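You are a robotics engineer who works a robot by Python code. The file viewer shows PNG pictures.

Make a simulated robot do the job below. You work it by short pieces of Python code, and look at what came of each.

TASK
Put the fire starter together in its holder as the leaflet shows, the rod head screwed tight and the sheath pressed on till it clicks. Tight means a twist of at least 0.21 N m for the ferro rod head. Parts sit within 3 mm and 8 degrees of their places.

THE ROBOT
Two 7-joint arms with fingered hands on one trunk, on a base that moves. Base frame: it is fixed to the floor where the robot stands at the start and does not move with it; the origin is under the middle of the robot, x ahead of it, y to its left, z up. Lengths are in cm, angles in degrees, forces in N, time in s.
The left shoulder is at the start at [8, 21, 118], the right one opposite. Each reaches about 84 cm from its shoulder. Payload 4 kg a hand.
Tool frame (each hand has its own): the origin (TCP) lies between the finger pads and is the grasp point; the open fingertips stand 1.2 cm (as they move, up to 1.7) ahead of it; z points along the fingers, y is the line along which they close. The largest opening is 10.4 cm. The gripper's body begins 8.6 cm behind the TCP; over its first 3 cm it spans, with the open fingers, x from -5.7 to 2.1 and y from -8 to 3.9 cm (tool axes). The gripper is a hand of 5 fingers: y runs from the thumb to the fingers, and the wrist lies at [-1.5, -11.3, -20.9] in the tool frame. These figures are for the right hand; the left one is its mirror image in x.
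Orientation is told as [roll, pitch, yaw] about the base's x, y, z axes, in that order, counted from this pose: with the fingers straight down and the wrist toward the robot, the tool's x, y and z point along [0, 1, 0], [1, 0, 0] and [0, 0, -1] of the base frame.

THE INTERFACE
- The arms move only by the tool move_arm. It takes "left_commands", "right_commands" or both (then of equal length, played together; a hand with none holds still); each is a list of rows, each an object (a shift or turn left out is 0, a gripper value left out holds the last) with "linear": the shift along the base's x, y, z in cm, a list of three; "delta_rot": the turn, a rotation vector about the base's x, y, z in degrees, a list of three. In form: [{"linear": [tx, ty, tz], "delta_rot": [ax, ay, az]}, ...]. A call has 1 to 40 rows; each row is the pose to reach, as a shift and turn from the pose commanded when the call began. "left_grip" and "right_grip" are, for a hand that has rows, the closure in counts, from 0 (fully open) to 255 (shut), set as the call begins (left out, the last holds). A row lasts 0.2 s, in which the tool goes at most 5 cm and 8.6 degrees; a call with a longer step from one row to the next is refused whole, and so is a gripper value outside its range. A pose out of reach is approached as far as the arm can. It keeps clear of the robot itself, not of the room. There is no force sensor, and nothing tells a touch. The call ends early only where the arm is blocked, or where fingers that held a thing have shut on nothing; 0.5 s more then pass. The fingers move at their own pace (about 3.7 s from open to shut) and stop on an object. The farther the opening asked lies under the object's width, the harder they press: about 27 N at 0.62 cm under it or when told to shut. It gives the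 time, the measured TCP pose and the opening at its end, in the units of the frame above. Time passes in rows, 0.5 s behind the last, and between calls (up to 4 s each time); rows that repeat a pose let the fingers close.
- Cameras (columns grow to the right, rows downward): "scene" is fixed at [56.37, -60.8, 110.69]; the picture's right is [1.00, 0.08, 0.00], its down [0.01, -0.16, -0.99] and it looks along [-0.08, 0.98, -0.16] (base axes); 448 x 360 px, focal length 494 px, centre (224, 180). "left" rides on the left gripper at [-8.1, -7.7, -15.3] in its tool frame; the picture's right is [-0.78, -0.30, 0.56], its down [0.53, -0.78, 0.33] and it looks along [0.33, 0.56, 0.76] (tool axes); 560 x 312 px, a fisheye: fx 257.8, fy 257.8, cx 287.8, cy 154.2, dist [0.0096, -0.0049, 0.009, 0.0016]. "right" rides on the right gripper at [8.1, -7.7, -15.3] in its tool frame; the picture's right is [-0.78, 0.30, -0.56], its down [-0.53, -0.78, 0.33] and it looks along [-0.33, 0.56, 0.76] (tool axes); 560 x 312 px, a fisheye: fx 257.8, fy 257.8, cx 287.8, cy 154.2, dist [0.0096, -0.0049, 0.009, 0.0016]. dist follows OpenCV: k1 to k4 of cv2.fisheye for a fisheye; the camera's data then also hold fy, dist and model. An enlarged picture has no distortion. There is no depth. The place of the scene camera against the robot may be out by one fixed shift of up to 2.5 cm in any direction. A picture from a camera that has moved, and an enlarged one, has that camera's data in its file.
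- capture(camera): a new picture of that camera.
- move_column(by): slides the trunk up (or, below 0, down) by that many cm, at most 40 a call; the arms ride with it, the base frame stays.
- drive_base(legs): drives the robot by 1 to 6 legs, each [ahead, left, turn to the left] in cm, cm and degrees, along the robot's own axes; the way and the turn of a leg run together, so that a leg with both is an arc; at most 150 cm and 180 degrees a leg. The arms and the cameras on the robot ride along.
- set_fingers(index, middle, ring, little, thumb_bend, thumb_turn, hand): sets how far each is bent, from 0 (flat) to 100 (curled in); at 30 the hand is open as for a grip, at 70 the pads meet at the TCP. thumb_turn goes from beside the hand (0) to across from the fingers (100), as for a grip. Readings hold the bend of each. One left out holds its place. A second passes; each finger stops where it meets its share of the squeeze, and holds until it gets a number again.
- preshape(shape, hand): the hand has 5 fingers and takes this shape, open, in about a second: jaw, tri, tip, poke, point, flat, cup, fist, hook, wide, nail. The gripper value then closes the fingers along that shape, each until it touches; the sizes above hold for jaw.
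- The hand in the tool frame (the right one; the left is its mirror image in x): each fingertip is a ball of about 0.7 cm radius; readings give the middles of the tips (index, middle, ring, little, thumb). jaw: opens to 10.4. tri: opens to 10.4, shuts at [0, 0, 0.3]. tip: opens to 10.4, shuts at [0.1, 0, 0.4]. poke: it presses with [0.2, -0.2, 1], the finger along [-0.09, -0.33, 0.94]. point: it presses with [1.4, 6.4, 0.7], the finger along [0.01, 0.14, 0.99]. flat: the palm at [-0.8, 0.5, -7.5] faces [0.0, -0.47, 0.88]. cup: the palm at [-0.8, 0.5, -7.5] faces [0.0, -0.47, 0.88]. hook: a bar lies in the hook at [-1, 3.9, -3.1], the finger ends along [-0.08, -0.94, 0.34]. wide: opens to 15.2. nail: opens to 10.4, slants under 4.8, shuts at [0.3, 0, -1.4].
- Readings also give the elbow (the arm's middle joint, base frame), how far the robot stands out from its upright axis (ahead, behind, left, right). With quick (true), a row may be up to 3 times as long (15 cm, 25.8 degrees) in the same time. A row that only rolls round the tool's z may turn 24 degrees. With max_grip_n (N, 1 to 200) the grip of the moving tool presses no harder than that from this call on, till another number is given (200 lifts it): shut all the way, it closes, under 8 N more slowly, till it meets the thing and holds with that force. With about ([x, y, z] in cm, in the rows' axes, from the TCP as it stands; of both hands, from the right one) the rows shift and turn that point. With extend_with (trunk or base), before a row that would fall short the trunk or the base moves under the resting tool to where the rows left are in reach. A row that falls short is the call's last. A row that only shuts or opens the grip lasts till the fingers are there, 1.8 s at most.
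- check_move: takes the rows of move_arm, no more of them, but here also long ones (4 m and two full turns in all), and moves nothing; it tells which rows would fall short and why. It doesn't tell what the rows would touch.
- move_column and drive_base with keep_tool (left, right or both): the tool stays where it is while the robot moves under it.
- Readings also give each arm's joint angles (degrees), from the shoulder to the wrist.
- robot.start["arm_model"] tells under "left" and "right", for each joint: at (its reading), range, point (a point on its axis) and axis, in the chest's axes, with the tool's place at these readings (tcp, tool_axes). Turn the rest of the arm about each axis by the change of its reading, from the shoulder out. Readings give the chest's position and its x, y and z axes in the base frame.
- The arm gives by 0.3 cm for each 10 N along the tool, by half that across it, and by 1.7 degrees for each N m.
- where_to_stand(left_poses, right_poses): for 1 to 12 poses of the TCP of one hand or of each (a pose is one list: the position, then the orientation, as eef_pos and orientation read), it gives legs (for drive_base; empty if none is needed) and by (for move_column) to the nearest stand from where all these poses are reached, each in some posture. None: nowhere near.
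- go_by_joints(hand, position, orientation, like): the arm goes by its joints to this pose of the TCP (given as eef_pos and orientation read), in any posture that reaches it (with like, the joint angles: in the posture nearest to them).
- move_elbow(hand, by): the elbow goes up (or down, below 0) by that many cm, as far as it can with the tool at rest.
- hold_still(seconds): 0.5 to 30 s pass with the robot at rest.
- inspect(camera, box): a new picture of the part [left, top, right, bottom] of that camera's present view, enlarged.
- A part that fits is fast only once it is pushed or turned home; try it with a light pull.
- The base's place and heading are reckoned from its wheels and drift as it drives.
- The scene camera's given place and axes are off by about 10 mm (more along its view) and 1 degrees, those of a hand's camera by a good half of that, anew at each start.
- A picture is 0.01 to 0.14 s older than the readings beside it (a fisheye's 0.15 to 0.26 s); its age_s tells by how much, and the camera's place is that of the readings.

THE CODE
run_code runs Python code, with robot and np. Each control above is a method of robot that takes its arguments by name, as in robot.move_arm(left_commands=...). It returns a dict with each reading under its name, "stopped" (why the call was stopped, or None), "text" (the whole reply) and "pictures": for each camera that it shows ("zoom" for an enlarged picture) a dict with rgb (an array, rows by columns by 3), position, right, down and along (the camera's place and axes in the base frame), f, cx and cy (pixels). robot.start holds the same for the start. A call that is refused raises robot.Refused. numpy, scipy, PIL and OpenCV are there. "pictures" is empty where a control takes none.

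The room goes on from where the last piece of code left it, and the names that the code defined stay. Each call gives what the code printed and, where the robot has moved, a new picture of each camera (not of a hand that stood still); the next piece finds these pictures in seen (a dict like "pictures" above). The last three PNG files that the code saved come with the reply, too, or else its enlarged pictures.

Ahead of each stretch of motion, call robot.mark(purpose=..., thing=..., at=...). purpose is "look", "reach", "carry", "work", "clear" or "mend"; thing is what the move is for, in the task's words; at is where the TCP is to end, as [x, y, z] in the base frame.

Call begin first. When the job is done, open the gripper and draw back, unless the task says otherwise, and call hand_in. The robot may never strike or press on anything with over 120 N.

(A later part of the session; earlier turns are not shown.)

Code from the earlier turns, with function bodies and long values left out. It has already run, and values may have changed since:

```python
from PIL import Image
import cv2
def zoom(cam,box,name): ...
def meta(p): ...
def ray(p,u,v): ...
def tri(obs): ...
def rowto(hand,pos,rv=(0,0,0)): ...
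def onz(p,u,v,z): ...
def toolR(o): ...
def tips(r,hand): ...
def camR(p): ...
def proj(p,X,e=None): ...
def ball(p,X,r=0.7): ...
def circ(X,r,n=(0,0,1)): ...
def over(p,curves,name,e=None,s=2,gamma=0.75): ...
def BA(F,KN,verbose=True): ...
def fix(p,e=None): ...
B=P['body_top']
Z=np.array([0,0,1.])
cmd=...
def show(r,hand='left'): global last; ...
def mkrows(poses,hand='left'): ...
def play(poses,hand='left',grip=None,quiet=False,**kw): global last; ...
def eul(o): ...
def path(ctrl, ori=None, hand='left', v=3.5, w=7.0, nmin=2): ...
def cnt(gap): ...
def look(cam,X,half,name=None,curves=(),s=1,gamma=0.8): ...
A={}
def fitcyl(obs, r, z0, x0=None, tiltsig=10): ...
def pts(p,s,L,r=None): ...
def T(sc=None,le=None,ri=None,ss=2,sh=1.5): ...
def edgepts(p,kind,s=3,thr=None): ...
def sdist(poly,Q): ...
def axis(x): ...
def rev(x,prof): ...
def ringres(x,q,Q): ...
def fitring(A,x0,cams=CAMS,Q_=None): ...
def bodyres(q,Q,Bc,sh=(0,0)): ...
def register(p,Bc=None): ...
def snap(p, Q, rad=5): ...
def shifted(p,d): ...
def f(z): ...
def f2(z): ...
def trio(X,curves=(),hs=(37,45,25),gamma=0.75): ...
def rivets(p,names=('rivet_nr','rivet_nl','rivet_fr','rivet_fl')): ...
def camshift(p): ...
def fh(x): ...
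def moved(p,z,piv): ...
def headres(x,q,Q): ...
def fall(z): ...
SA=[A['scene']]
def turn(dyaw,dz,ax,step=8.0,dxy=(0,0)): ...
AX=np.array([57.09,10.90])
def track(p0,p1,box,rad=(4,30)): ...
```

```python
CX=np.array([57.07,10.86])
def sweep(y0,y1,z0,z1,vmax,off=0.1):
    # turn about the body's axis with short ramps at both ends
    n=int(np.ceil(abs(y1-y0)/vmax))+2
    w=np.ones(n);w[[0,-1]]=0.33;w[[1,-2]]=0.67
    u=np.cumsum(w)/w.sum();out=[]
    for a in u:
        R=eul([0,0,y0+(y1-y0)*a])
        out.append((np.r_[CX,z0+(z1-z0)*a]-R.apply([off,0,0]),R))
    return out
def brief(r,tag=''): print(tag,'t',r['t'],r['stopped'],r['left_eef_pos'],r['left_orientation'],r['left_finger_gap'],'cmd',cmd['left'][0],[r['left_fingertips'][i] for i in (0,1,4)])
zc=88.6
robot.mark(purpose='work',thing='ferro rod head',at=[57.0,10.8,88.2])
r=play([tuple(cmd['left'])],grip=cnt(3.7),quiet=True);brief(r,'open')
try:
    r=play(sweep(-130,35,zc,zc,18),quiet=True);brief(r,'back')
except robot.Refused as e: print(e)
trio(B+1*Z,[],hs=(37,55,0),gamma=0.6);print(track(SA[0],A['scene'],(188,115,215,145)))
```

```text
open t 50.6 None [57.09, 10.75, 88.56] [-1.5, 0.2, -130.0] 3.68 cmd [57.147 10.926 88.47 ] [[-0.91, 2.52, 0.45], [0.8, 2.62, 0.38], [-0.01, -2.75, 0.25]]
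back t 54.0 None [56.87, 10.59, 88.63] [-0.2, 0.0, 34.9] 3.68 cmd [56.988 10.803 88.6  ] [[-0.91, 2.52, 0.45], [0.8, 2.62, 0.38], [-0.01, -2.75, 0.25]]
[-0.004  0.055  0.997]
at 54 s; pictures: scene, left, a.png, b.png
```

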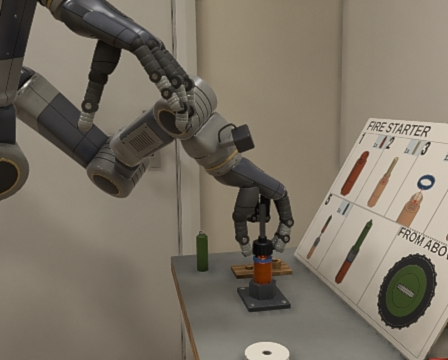

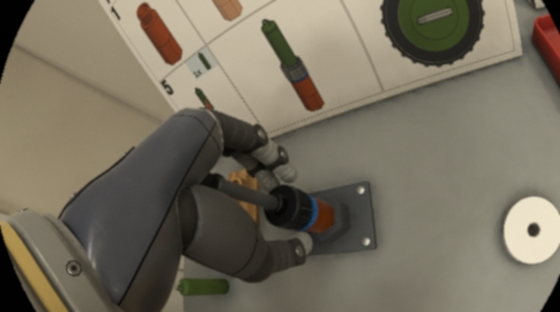

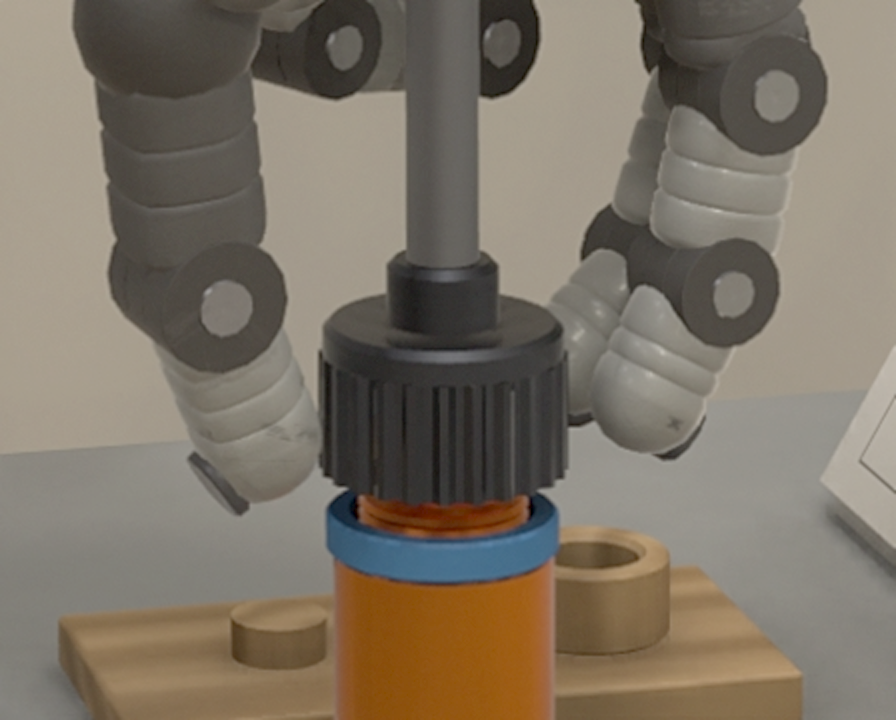

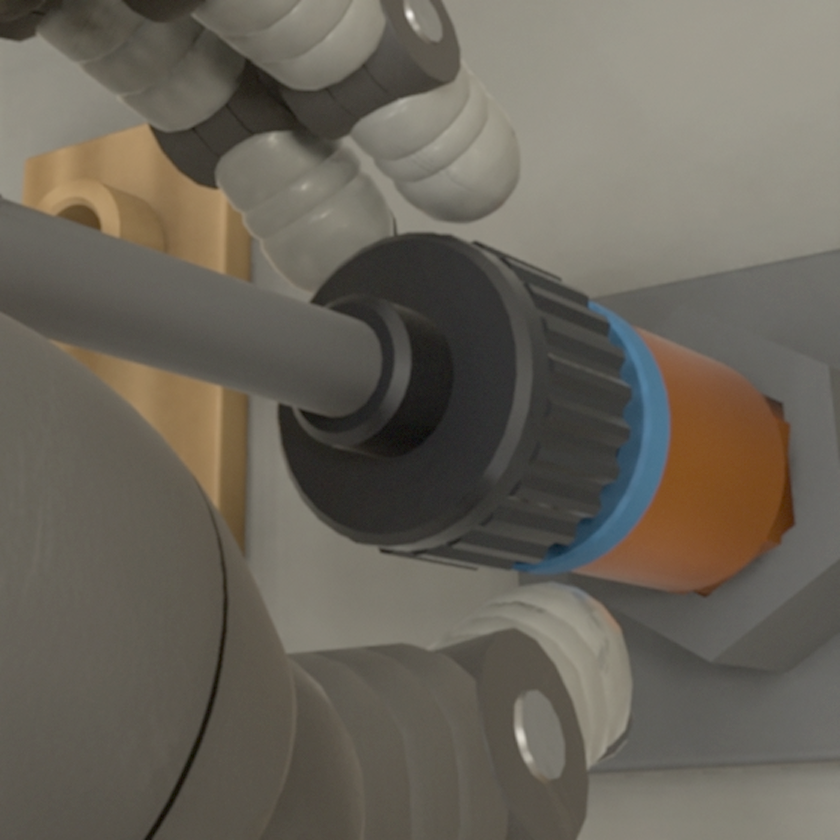

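```python
CX=np.array([57.07,10.93])
LOG=[]
def height():
    p=look('scene',B+1*Z,37);SA.append(p);return track(SA[0],p,(188,115,215,145),rad=(4,34))
def stroke(force=12,y1=-130,back=True,dz=-0.069,drop=None):
    global zc
    r=play([tuple(cmd['left'])],grip=255,max_grip_n=force,quiet=True);brief(r,'shut')
    r=play(sweep(35,y1,zc,zc+dz,14),quiet=True);brief(r,'turn')
    print('  sunk',height())
    if r['stopped'] or not back: return False
    zc+=dz if drop is None else drop
    r=play([tuple(cmd['left'])],grip=cnt(3.7),quiet=True);brief(r,'open')
    r=play(sweep(y1,35,cmd['left'][0][2],zc,18),quiet=True);brief(r,'back')
    h=height();LOG.append(h[1]);print('  sunk',h)
    return not r['stopped']
for k in range(3):
    if not stroke(drop=-0.03): break
trio(B+1*Z,[],hs=(37,55,0),gamma=0.6)
```

```text
shut t 56.0 None [56.97, 10.63, 88.63] [-0.2, 0.0, 35.1] 2.33 cmd [56.988 10.803 88.6  ] [[-0.85, 1.78, 0.52], [0.89, 1.91, 0.38], [0.03, -2.02, 0.28]]
turn t 59.2 None [56.86, 10.78, 88.52] [0.1, -0.5, -130.0] 2.19 cmd [57.134 11.007 88.531] [[-0.85, 1.78, 0.52], [0.89, 1.91, 0.38], [-0.1, -2.01, 0.32]]
  sunk [-0.004  0.123  0.993]
open t 60.7 None [57.05, 10.71, 88.67] [-0.1, -0.3, -129.9] 3.61 cmd [57.134 11.007 88.531] [[-0.73, 2.58, 0.43], [0.87, 2.52, 0.38], [0.0, -2.77, 0.27]]
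back t 63.7 None [56.76, 10.52, 88.56] [-0.1, 0.0, 35.0] 3.61 cmd [56.988 10.873 88.57 ] [[-0.73, 2.58, 0.43], [0.87, 2.52, 0.38], [0.0, -2.77, 0.27]]
  sunk [-0.004  0.119  0.998]
shut t 65.2 None [56.81, 10.48, 88.57] [0.0, 0.0, 34.8] 2.3 cmd [56.988 10.873 88.57 ] [[-0.88, 1.89, 0.41], [0.82, 1.92, 0.4], [-0.04, -1.91, 0.24]]
turn t 68.4 None [56.98, 10.89, 88.65] [0.3, -0.2, -130.0] 2.37 cmd [57.134 11.007 88.501] [[-0.88, 1.89, 0.41], [0.82, 1.92, 0.4], [-0.16, -1.92, 0.31]]
  sunk [-0.004  0.187  0.993]
open t 69.9 None [57.02, 10.92, 88.7] [0.0, 0.0, -130.1] 3.76 cmd [57.134 11.007 88.501] [[-0.89, 2.66, 0.38], [0.89, 2.49, 0.4], [-0.07, -2.68, 0.27]]
back t 72.9 None [56.76, 10.8, 88.66] [-0.1, 0.1, 35.1] 3.76 cmd [56.988 10.873 88.54 ] [[-0.89, 2.66, 0.38], [0.9, 2.54, 0.46], [-0.07, -2.68, 0.27]]
  sunk [-0.004  0.183  0.998]
shut t 74.4 None [56.73, 10.64, 88.64] [-0.1, 0.0, 35.1] 2.31 cmd [56.988 10.873 88.54 ] [[-0.92, 1.77, 0.54], [0.79, 1.92, 0.39], [0.0, -2.05, 0.4]]
turn t 77.7 None [57.01, 10.83, 88.6] [-0.1, -0.3, -130.1] 2.51 cmd [57.134 11.007 88.471] [[-0.9, 1.79, 0.48], [0.92, 1.76, 0.35], [0.0, -1.96, 0.2]]
  sunk [-0.004  0.255  0.995]
open t 79.0 None [56.96, 10.64, 88.55] [-0.1, -0.2, -130.0] 3.61 cmd [57.134 11.007 88.471] [[-0.92, 2.67, 0.41], [0.9, 2.51, 0.39], [0.05, -2.59, 0.31]]
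back t 81.9 None [56.75, 10.64, 88.6] [-0.2, -0.2, 35.0] 3.59 cmd [56.988 10.873 88.51 ] [[-0.92, 2.67, 0.41], [0.9, 2.51, 0.39], [0.05, -2.59, 0.31]]
  sunk [-0.004  0.251  0.997]
at 82 s; pictures: scene, a.png, b.png
```

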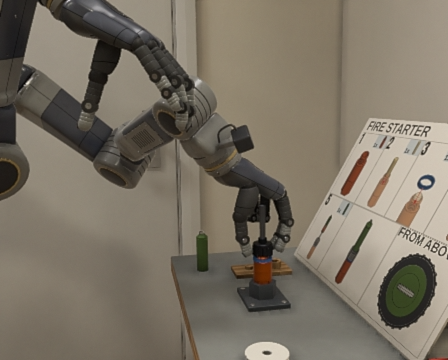

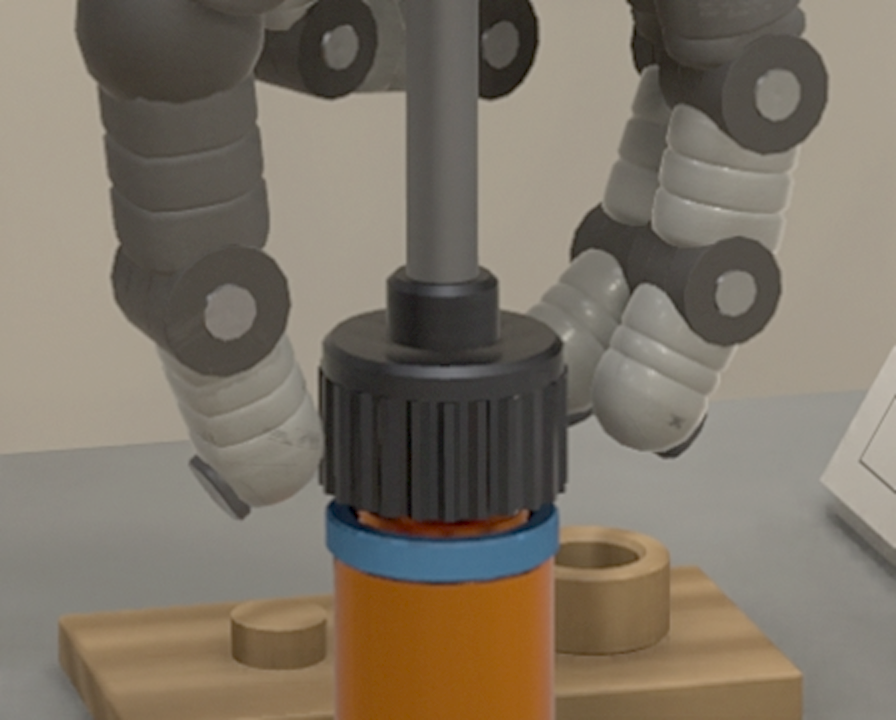

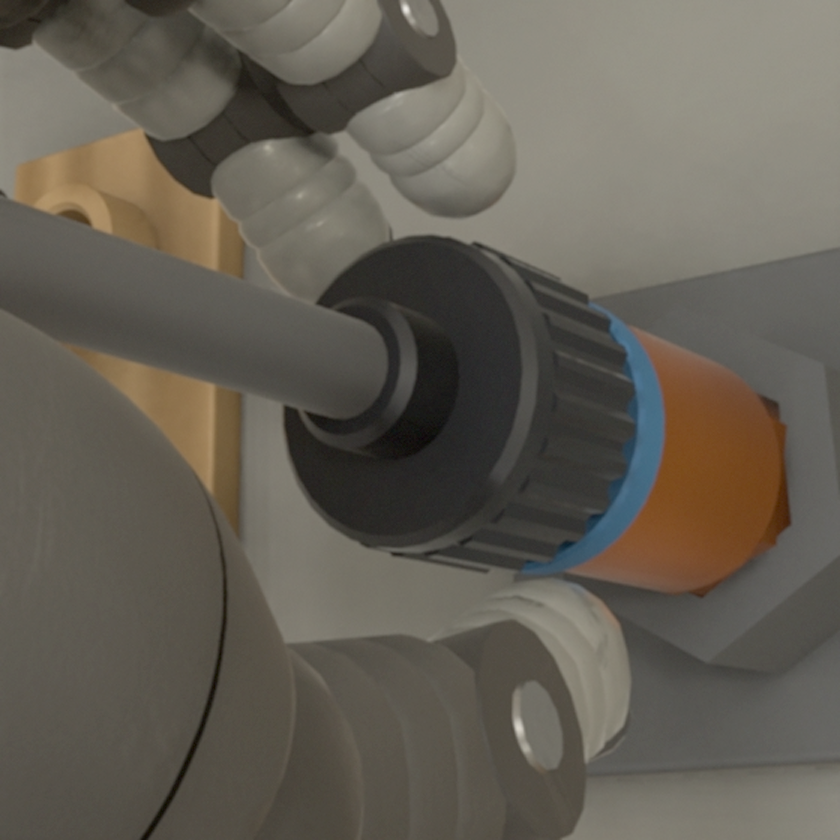

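```python
CX=np.array([57.10,10.93])
def stroke(force=12,y1=-130,dz=-0.069):
    global zc
    r=play([tuple(cmd['left'])],grip=255,max_grip_n=force,quiet=True);brief(r,'shut')
    r=play(sweep(35,y1,zc,zc+dz,14),quiet=True);brief(r,'turn')
    h=height();print('  sunk',h)
    if r['stopped'] or h[1]-LOG[-1]<0.055: return False
    zc+=dz
    r=play([tuple(cmd['left'])],grip=cnt(3.7),quiet=True)
    r=play(sweep(y1,35,cmd['left'][0][2],zc,18),quiet=True);brief(r,'back')
    h=height();LOG.append(h[1]);print('  sunk',h)
    return not r['stopped']
for k in range(3):
    if not stroke(): break
trio(B+1*Z,[],hs=(37,55,0),gamma=0.6)
```

```text
shut t 83.2 None [56.75, 10.62, 88.56] [-0.1, -0.1, 35.0] 2.35 cmd [56.988 10.873 88.51 ] [[-0.93, 1.79, 0.4], [0.92, 1.92, 0.33], [0.01, -1.88, 0.29]]
turn t 86.4 None [57.01, 10.88, 88.5] [0.3, -0.4, -129.9] 2.34 cmd [57.164 11.007 88.441] [[-0.98, 1.96, 0.42], [0.92, 1.92, 0.33], [-0.09, -1.87, 0.38]]
  sunk [0.    0.319 0.993]
back t 90.8 None [56.93, 10.56, 88.56] [-0.3, 0.0, 34.9] 3.68 cmd [57.018 10.873 88.441] [[-0.8, 2.64, 0.38], [0.89, 2.47, 0.37], [-0.02, -2.71, 0.25]]
  sunk [-0.004  0.314  0.998]
shut t 92.1 None [56.95, 10.56, 88.51] [-0.3, 0.0, 34.9] 2.4 cmd [57.018 10.873 88.441] [[-0.93, 1.86, 0.44], [0.82, 1.85, 0.48], [-0.13, -1.99, 0.38]]
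turn t 95.3 None [56.94, 10.87, 88.44] [0.1, -0.4, -130.0] 2.29 cmd [57.164 11.007 88.372] [[-0.98, 1.83, 0.41], [0.89, 1.78, 0.4], [-0.13, -1.99, 0.38]]
  sunk [0.    0.382 0.993]
back t 99.7 None [56.68, 10.81, 88.44] [-0.1, 0.0, 35.2] 3.83 cmd [57.018 10.873 88.372] [[-0.87, 2.5, 0.35], [0.78, 2.58, 0.31], [0.07, -2.75, 0.31]]
  sunk [-0.004  0.378  0.998]
shut t 101.2 None [56.67, 10.77, 88.41] [0.0, 0.0, 35.0] 2.56 cmd [57.018 10.873 88.372] [[-0.92, 1.87, 0.49], [0.93, 1.9, 0.26], [-0.01, -1.93, 0.2]]
turn t 104.4 None [57.1, 10.8, 88.29] [0.0, 0.0, -130.1] 2.52 cmd [57.164 11.007 88.303] [[-0.92, 1.87, 0.49], [0.93, 1.9, 0.26], [-0.05, -1.9, 0.28]]
  sunk [-0.004  0.446  0.994]
back t 108.6 None [56.91, 10.73, 88.46] [-0.2, 0.3, 35.2] 3.81 cmd [57.018 10.873 88.303] [[-0.93, 2.49, 0.36], [0.9, 2.67, 0.26], [0.0, -2.59, 0.25]]
  sunk [-0.004  0.442  0.997]
at 109 s; pictures: scene, a.png, b.png
```

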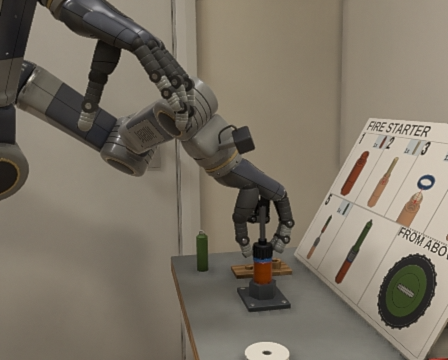

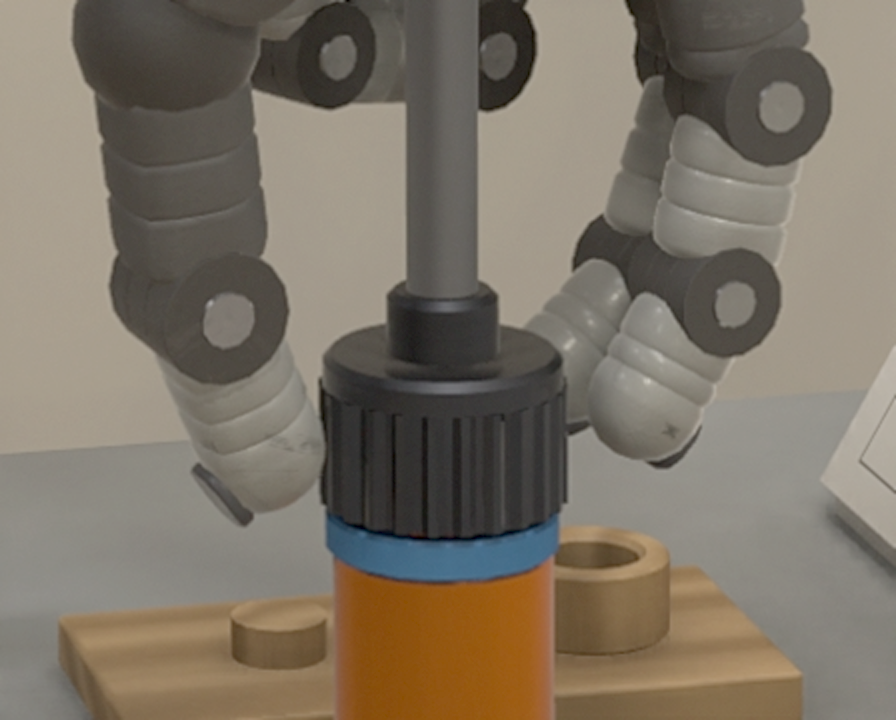

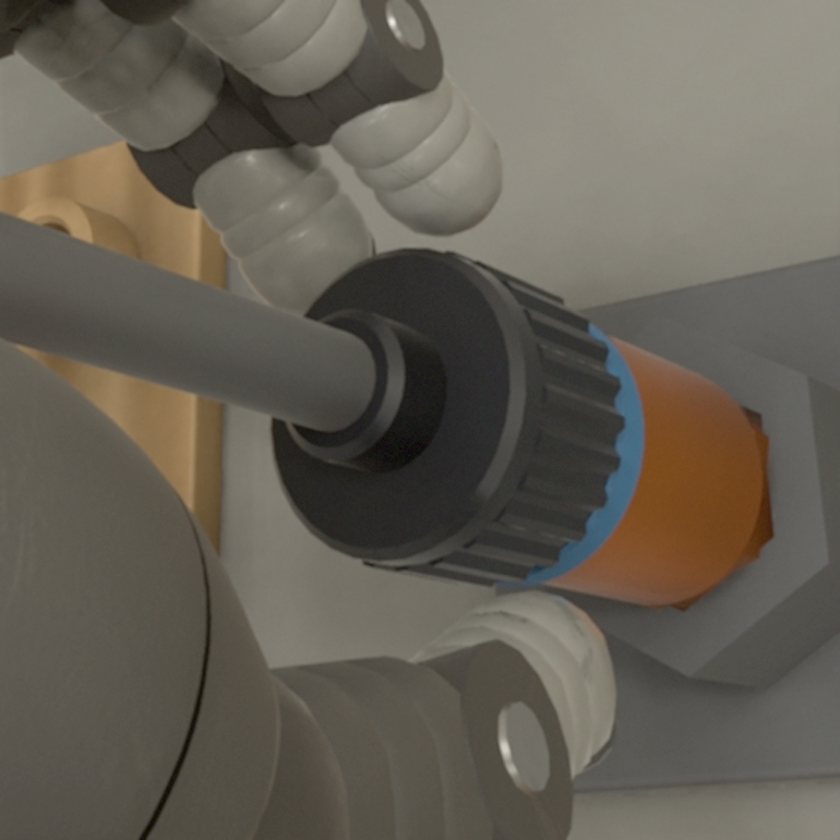

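```python
KB=[262,178,332,248]
def knurl():
    z=robot.inspect(camera='left',box=KB)['pictures']['zoom'];z['cam']='left';return z
def sheet(L,name='c.png',gamma=0.55):
    im=np.concatenate([p['rgb'] for p in L],1);Image.fromarray((255*(im/255.)**gamma).astype(np.uint8)).save(name)
r=play([tuple(cmd['left'])],grip=255,max_grip_n=12,quiet=True);brief(r,'shut');K=[knurl()]
r=play(sweep(35,-50,zc,zc-0.035,14),quiet=True);brief(r,'turn');h=height();print(h);K.append(knurl())
if h[1]-LOG[-1]>0.028:
    r=play(sweep(-50,-130,zc-0.035,zc-0.069,14),quiet=True);brief(r,'turn');h=height();print(h);K.append(knurl())
sheet(K);over(SA[-1],[],'a.png',gamma=0.6)
```

```text
shut t 110.7 None [56.78, 10.75, 88.34] [0.1, 0.3, 34.9] 2.49 cmd [57.018 10.873 88.303] [[-0.89, 1.89, 0.41], [0.95, 1.88, 0.31], [0.03, -1.92, 0.29]]
turn t 112.9 None [57.0, 10.73, 88.32] [0.1, -0.1, -50.3] 2.41 cmd [57.036 11.007 88.268] [[-0.89, 1.89, 0.41], [0.83, 1.86, 0.28], [-0.08, -2.06, 0.32]]
[0.004 0.467 0.962]
at 113 s; pictures: scene, left, c.png, a.png
```

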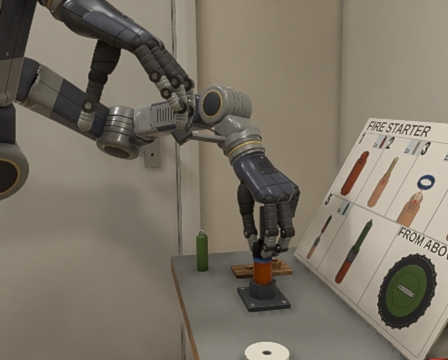

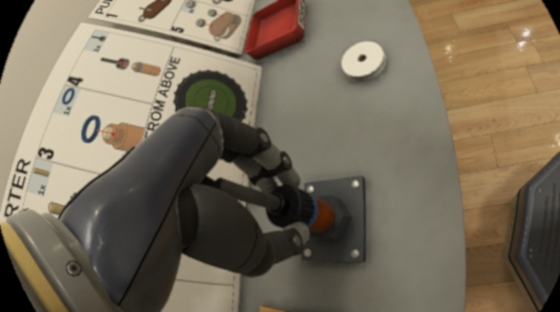

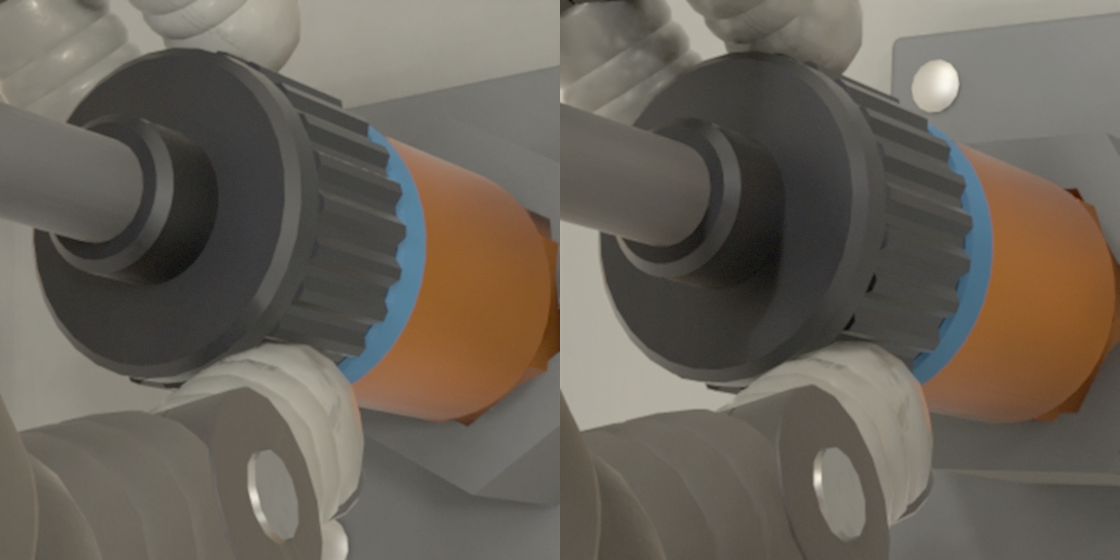

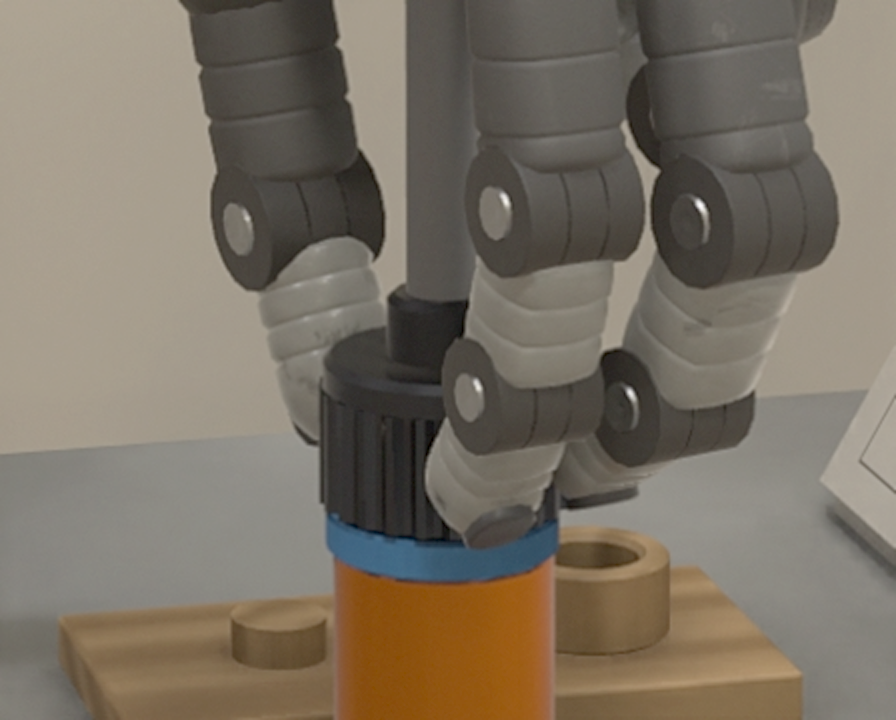

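```python
r=play(sweep(-50,-130,zc-0.035,zc-0.069,14),quiet=True);brief(r,'turn');h=height();print(h);K.append(knurl())
sheet(K);over(SA[-1],[],'a.png',gamma=0.6)
```

```text
turn t 114.8 None [57.12, 10.8, 88.36] [0.4, -0.1, -129.6] 2.3 cmd [57.164 11.007 88.234] [[-1.03, 2.03, 0.38], [0.91, 1.92, 0.38], [-0.02, -1.78, 0.37]]
[0.    0.51  0.994]
at 115 s; pictures: scene, left, c.png, a.png
```

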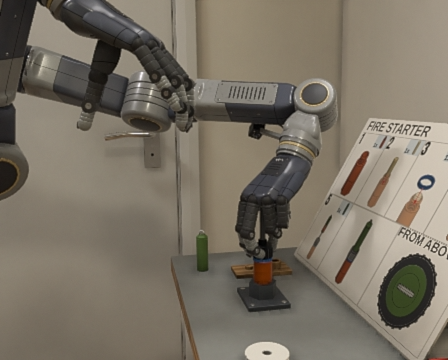

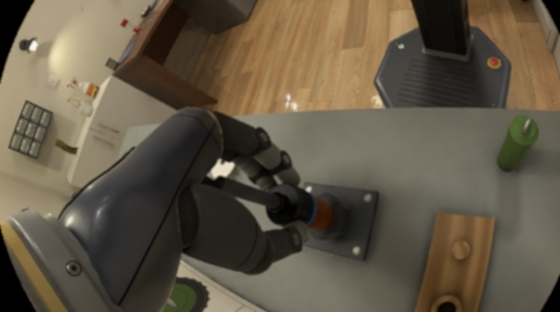

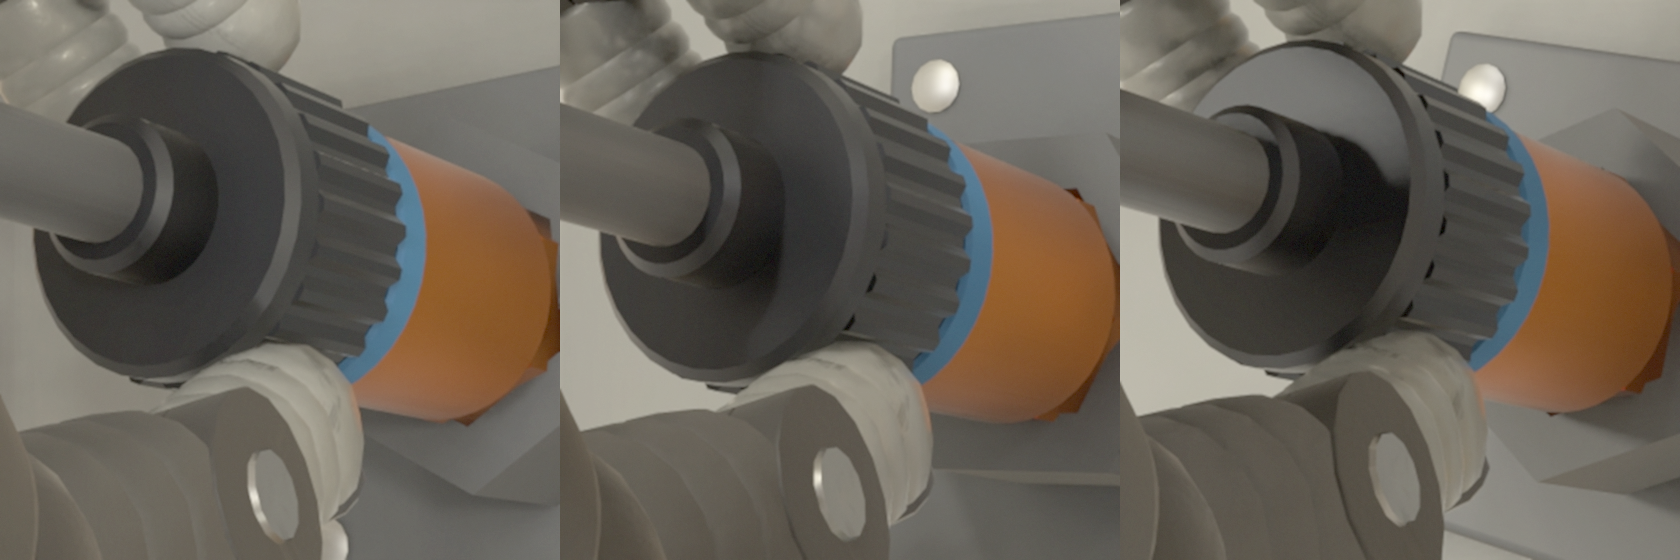

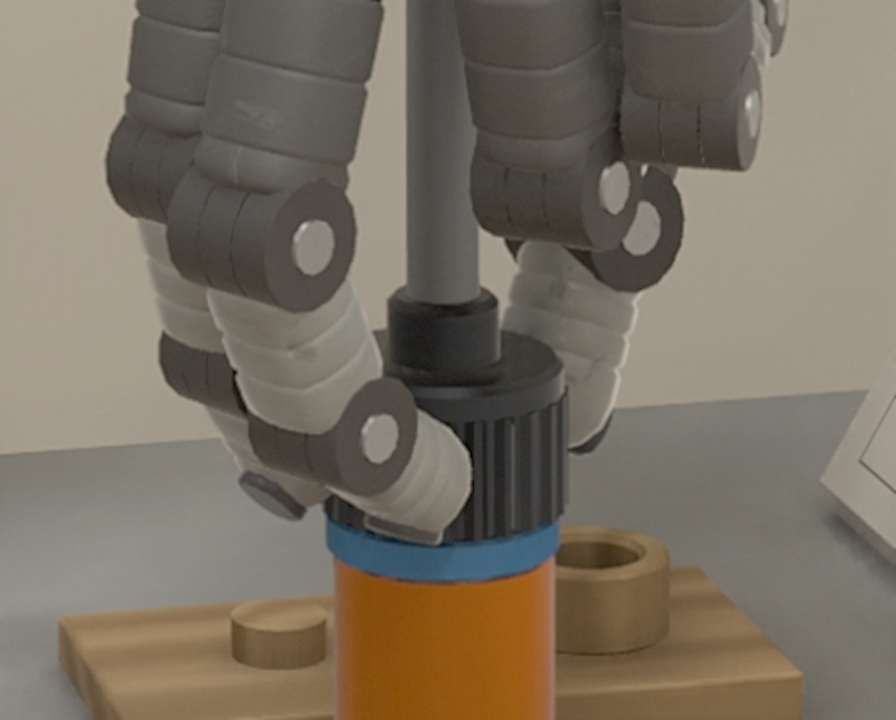

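```python
zc-=0.069
r=play([tuple(cmd['left'])],grip=cnt(3.7),quiet=True)
r=play(sweep(-130,35,zc,zc,18),quiet=True);brief(r,'back');h=height();LOG.append(h[1]);print(h)
r=play([tuple(cmd['left'])],grip=255,max_grip_n=22,quiet=True);brief(r,'shut');K=[knurl()];print(height())
def ribphase(p,zb=86.86):
    # phase of the knurl against the blue ring, as an angle about the body's axis, seen from the picture's camera
    q=fix(p);az=np.degrees(np.arctan2(*(q['position']-B)[[1,0]]))
    return q,az
yaw=35
def step(d):
    global yaw,zc
    r=play(sweep(yaw,yaw-d,zc,zc-d*0.0004,14),quiet=True);yaw-=d;zc-=d*0.0004
    brief(r,'yaw %.1f'%yaw);print(height());K.append(knurl());return r
r=step(52.5)
sheet(K);over(SA[-1],[],'a.png',gamma=0.6)
```

```text
back t 119.2 None [57.01, 10.66, 88.34] [-0.1, 0.0, 35.0] 3.6 cmd [57.018 10.873 88.234] [[-0.84, 2.68, 0.43], [0.89, 2.59, 0.38], [-0.01, -2.6, 0.26]]
[-0.004  0.51   0.998]
shut t 120.7 None [57.0, 10.62, 88.3] [0.1, 0.0, 35.1] 1.95 cmd [57.018 10.873 88.234] [[-0.95, 1.62, 0.36], [0.87, 1.82, 0.32], [0.08, -2.02, 0.29]]
[-0.004  0.51   0.998]
yaw -17.5 t 122.3 None [56.89, 10.75, 88.17] [-0.1, 0.1, -17.4] 1.95 cmd [57.005 10.96  88.213] [[-0.98, 1.72, 0.41], [0.88, 1.73, 0.41], [-0.11, -2.02, 0.25]]
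[-0.008  0.531  0.994]
at 122 s; pictures: scene, left, c.png, a.png
```

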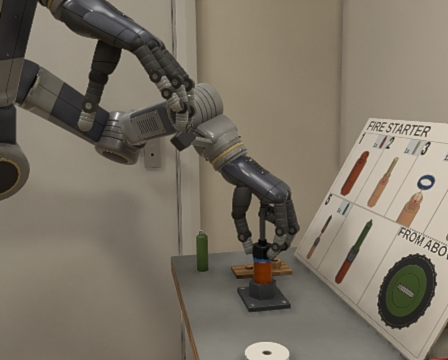

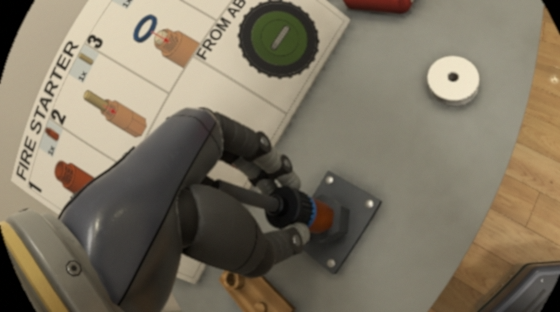

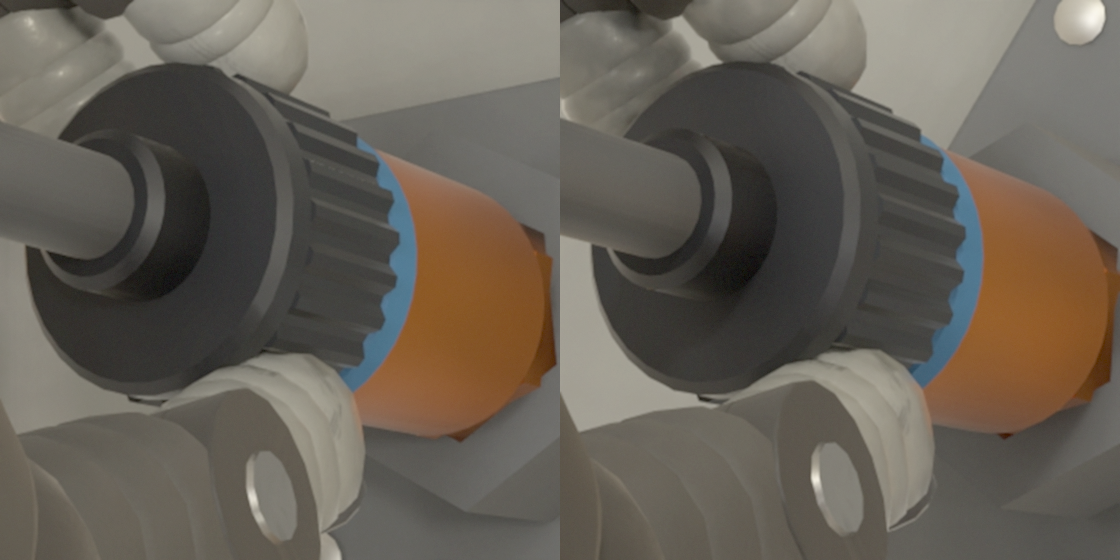

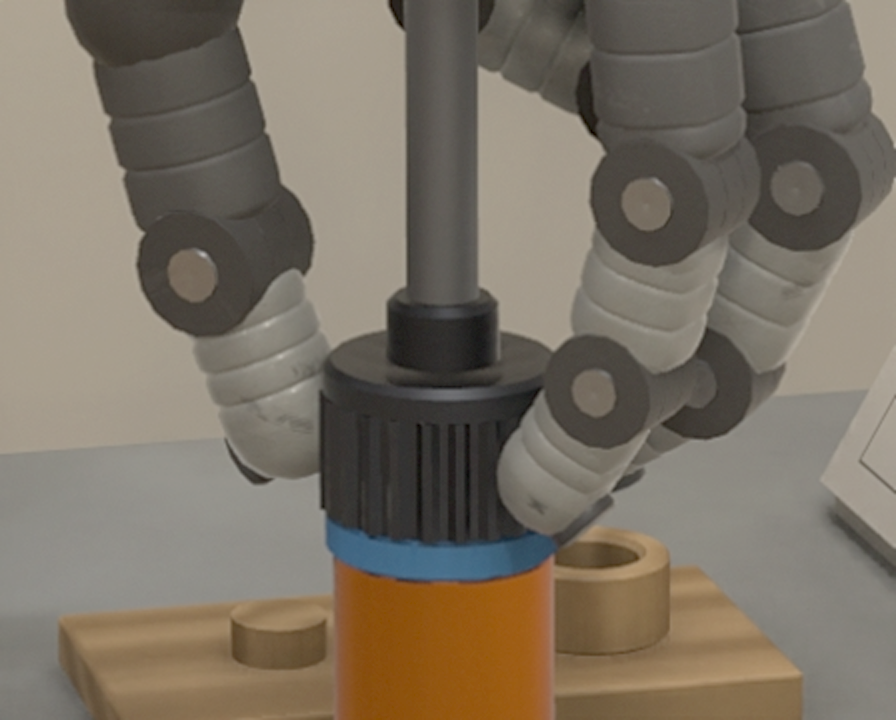

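```python
r=step(52.5)
sheet(K[-3:]);over(SA[-1],[],'a.png',gamma=0.6)
```

```text
yaw -70.0 t 123.9 None [56.88, 10.71, 88.19] [-0.2, -0.3, -69.9] 1.87 cmd [57.066 11.024 88.192] [[-0.98, 1.72, 0.41], [0.87, 1.76, 0.36], [0.07, -1.99, 0.3]]
[-0.071 -0.128  0.742]
at 124 s; pictures: scene, left, c.png, a.png
```

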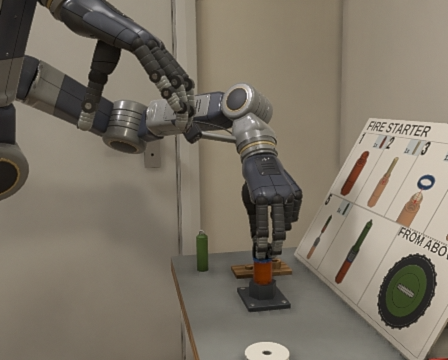

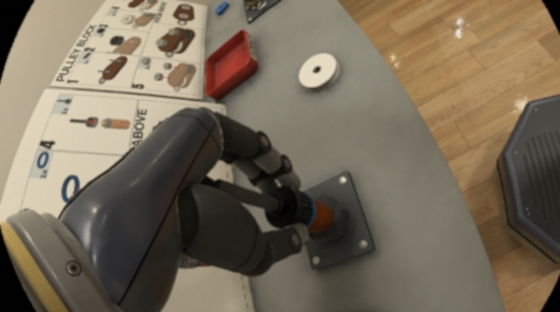

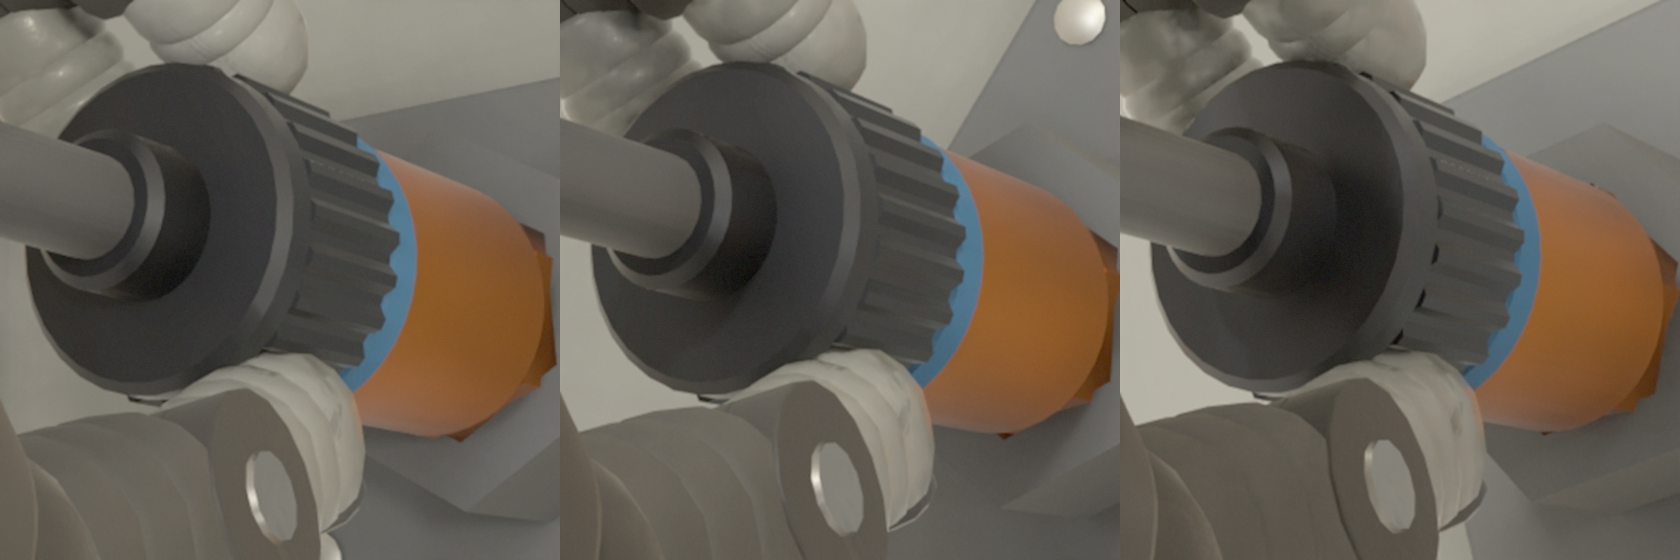

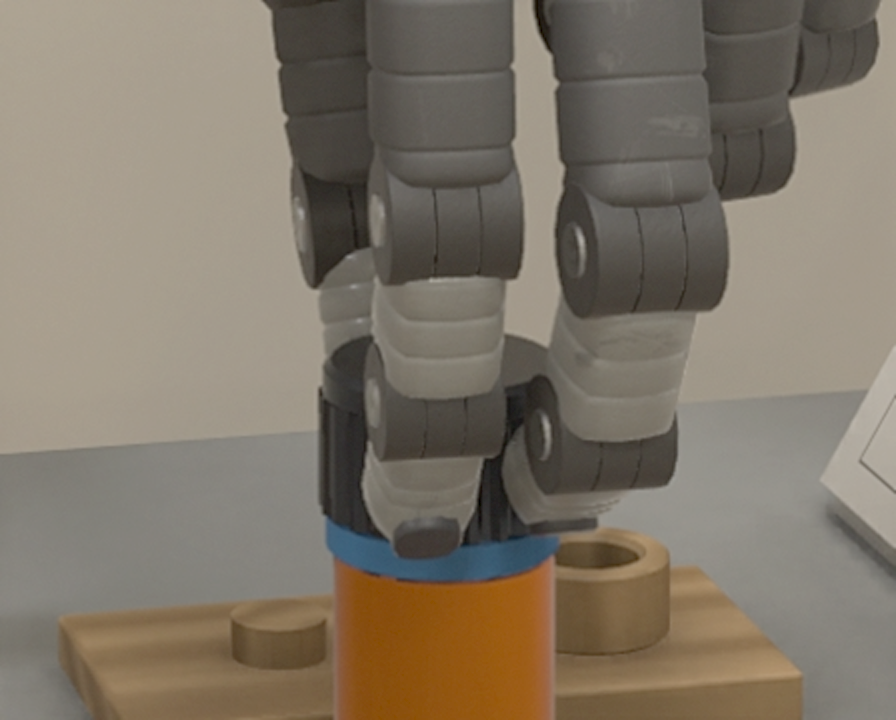

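```python
r=step(55)
sheet(K[-3:]);over(SA[-1],[],'a.png',gamma=0.6)
```

```text
yaw -125.0 t 125.4 None [57.06, 10.85, 88.12] [-0.1, -0.2, -125.1] 1.87 cmd [57.157 11.012 88.17 ] [[-0.96, 1.74, 0.4], [0.87, 1.76, 0.36], [0.01, -1.93, 0.29]]
[0.004 0.574 0.989]
at 125 s; pictures: scene, left, c.png, a.png
```

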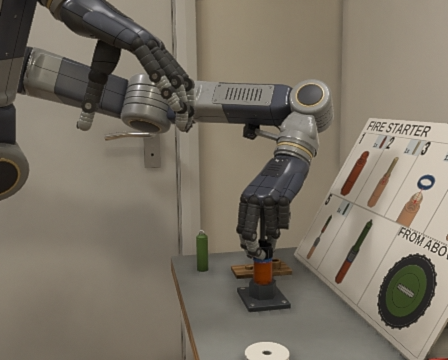

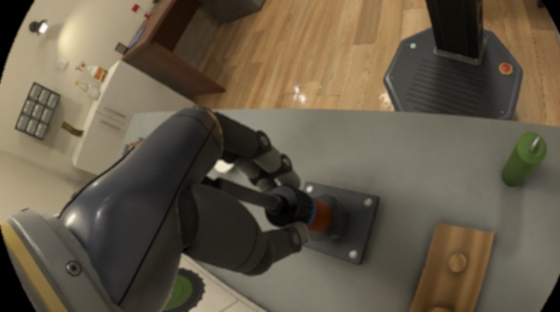

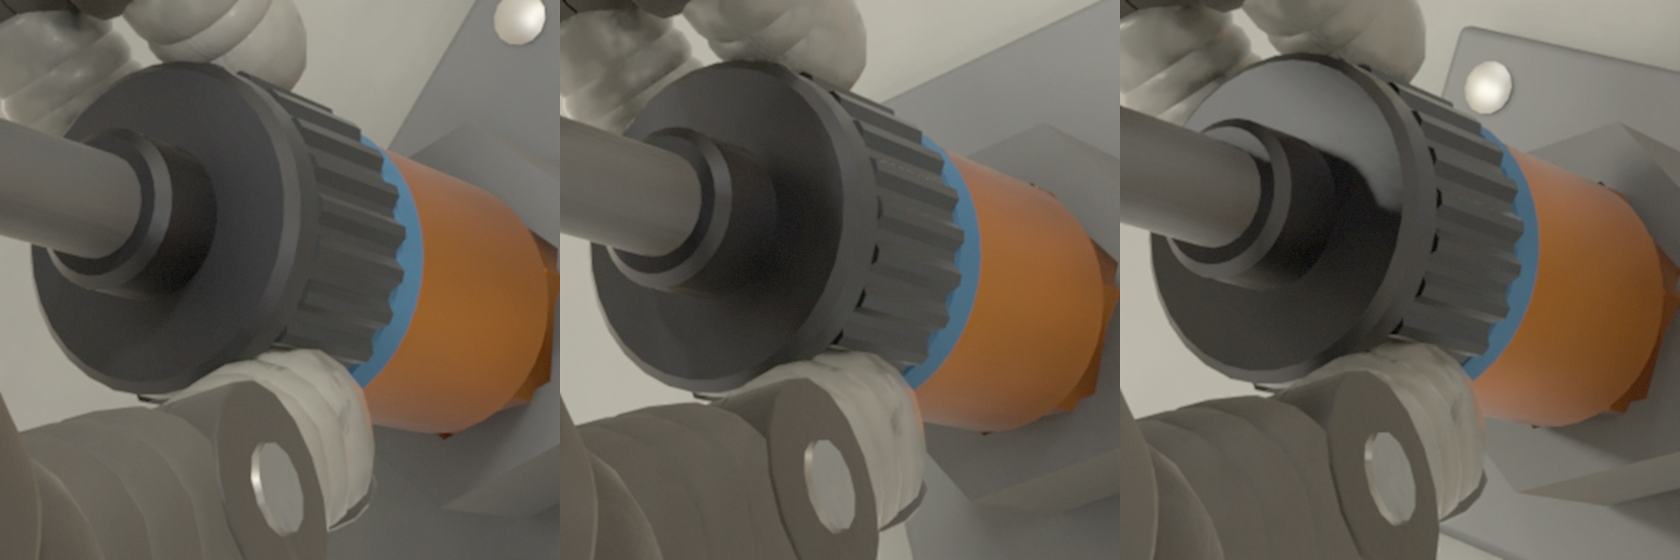

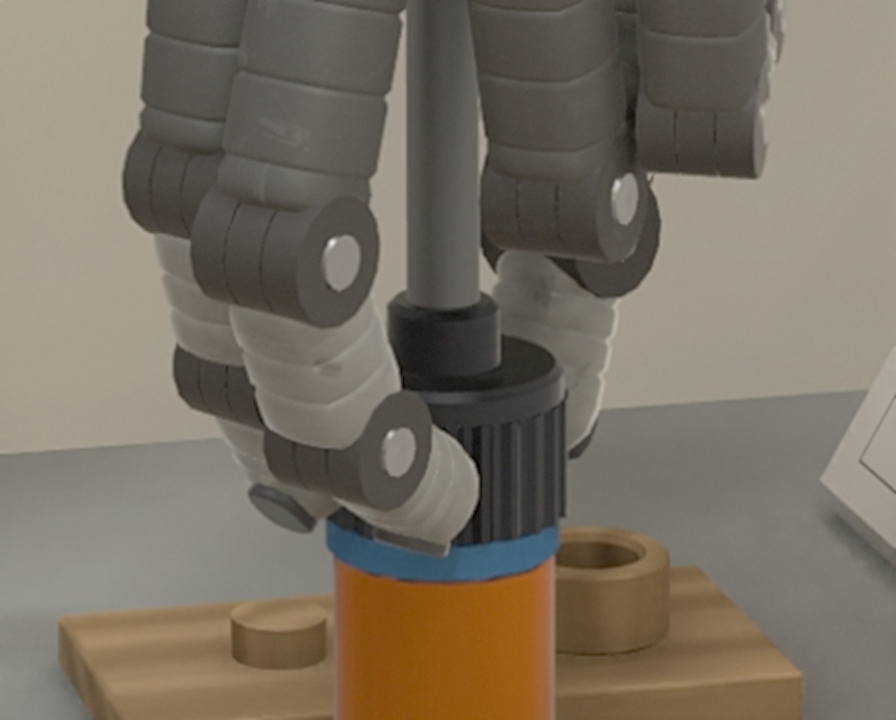

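```python
r=play([tuple(cmd['left'])],grip=cnt(3.7),quiet=True)
r=play(sweep(yaw,35,zc,zc,18),quiet=True);brief(r,'back');h=height();LOG.append(h[1]);print(h);yaw=35
r=play([tuple(cmd['left'])],grip=255,max_grip_n=22,quiet=True);brief(r,'shut');K=[knurl()];print(height())
r=step(37.5)
sheet(K);over(SA[-2],[],'a.png',gamma=0.6);over(SA[-1],[],'b.png',gamma=0.6)
```

```text
back t 129.7 None [56.9, 10.7, 88.31] [-0.3, -0.1, 35.1] 3.82 cmd [57.018 10.873 88.17 ] [[-0.84, 2.54, 0.39], [0.87, 2.66, 0.4], [0.08, -2.67, 0.26]]
[-0.004  0.569  0.998]
shut t 131.2 None [56.96, 10.64, 88.23] [-0.2, 0.0, 34.9] 2.14 cmd [57.018 10.873 88.17 ] [[-0.89, 1.69, 0.43], [0.98, 1.73, 0.35], [0.02, -1.96, 0.32]]
[-0.004  0.569  0.998]
yaw -2.5 t 132.6 None [56.96, 11.01, 88.24] [0.2, 0.1, -2.1] 2.12 cmd [57.    10.934 88.155] [[-0.81, 1.78, 0.37], [1.0, 1.52, 0.32], [-0.46, -1.96, 0.34]]
[-0.004  0.582  0.997]
at 133 s; pictures: scene, left, c.png, a.png, b.png
```

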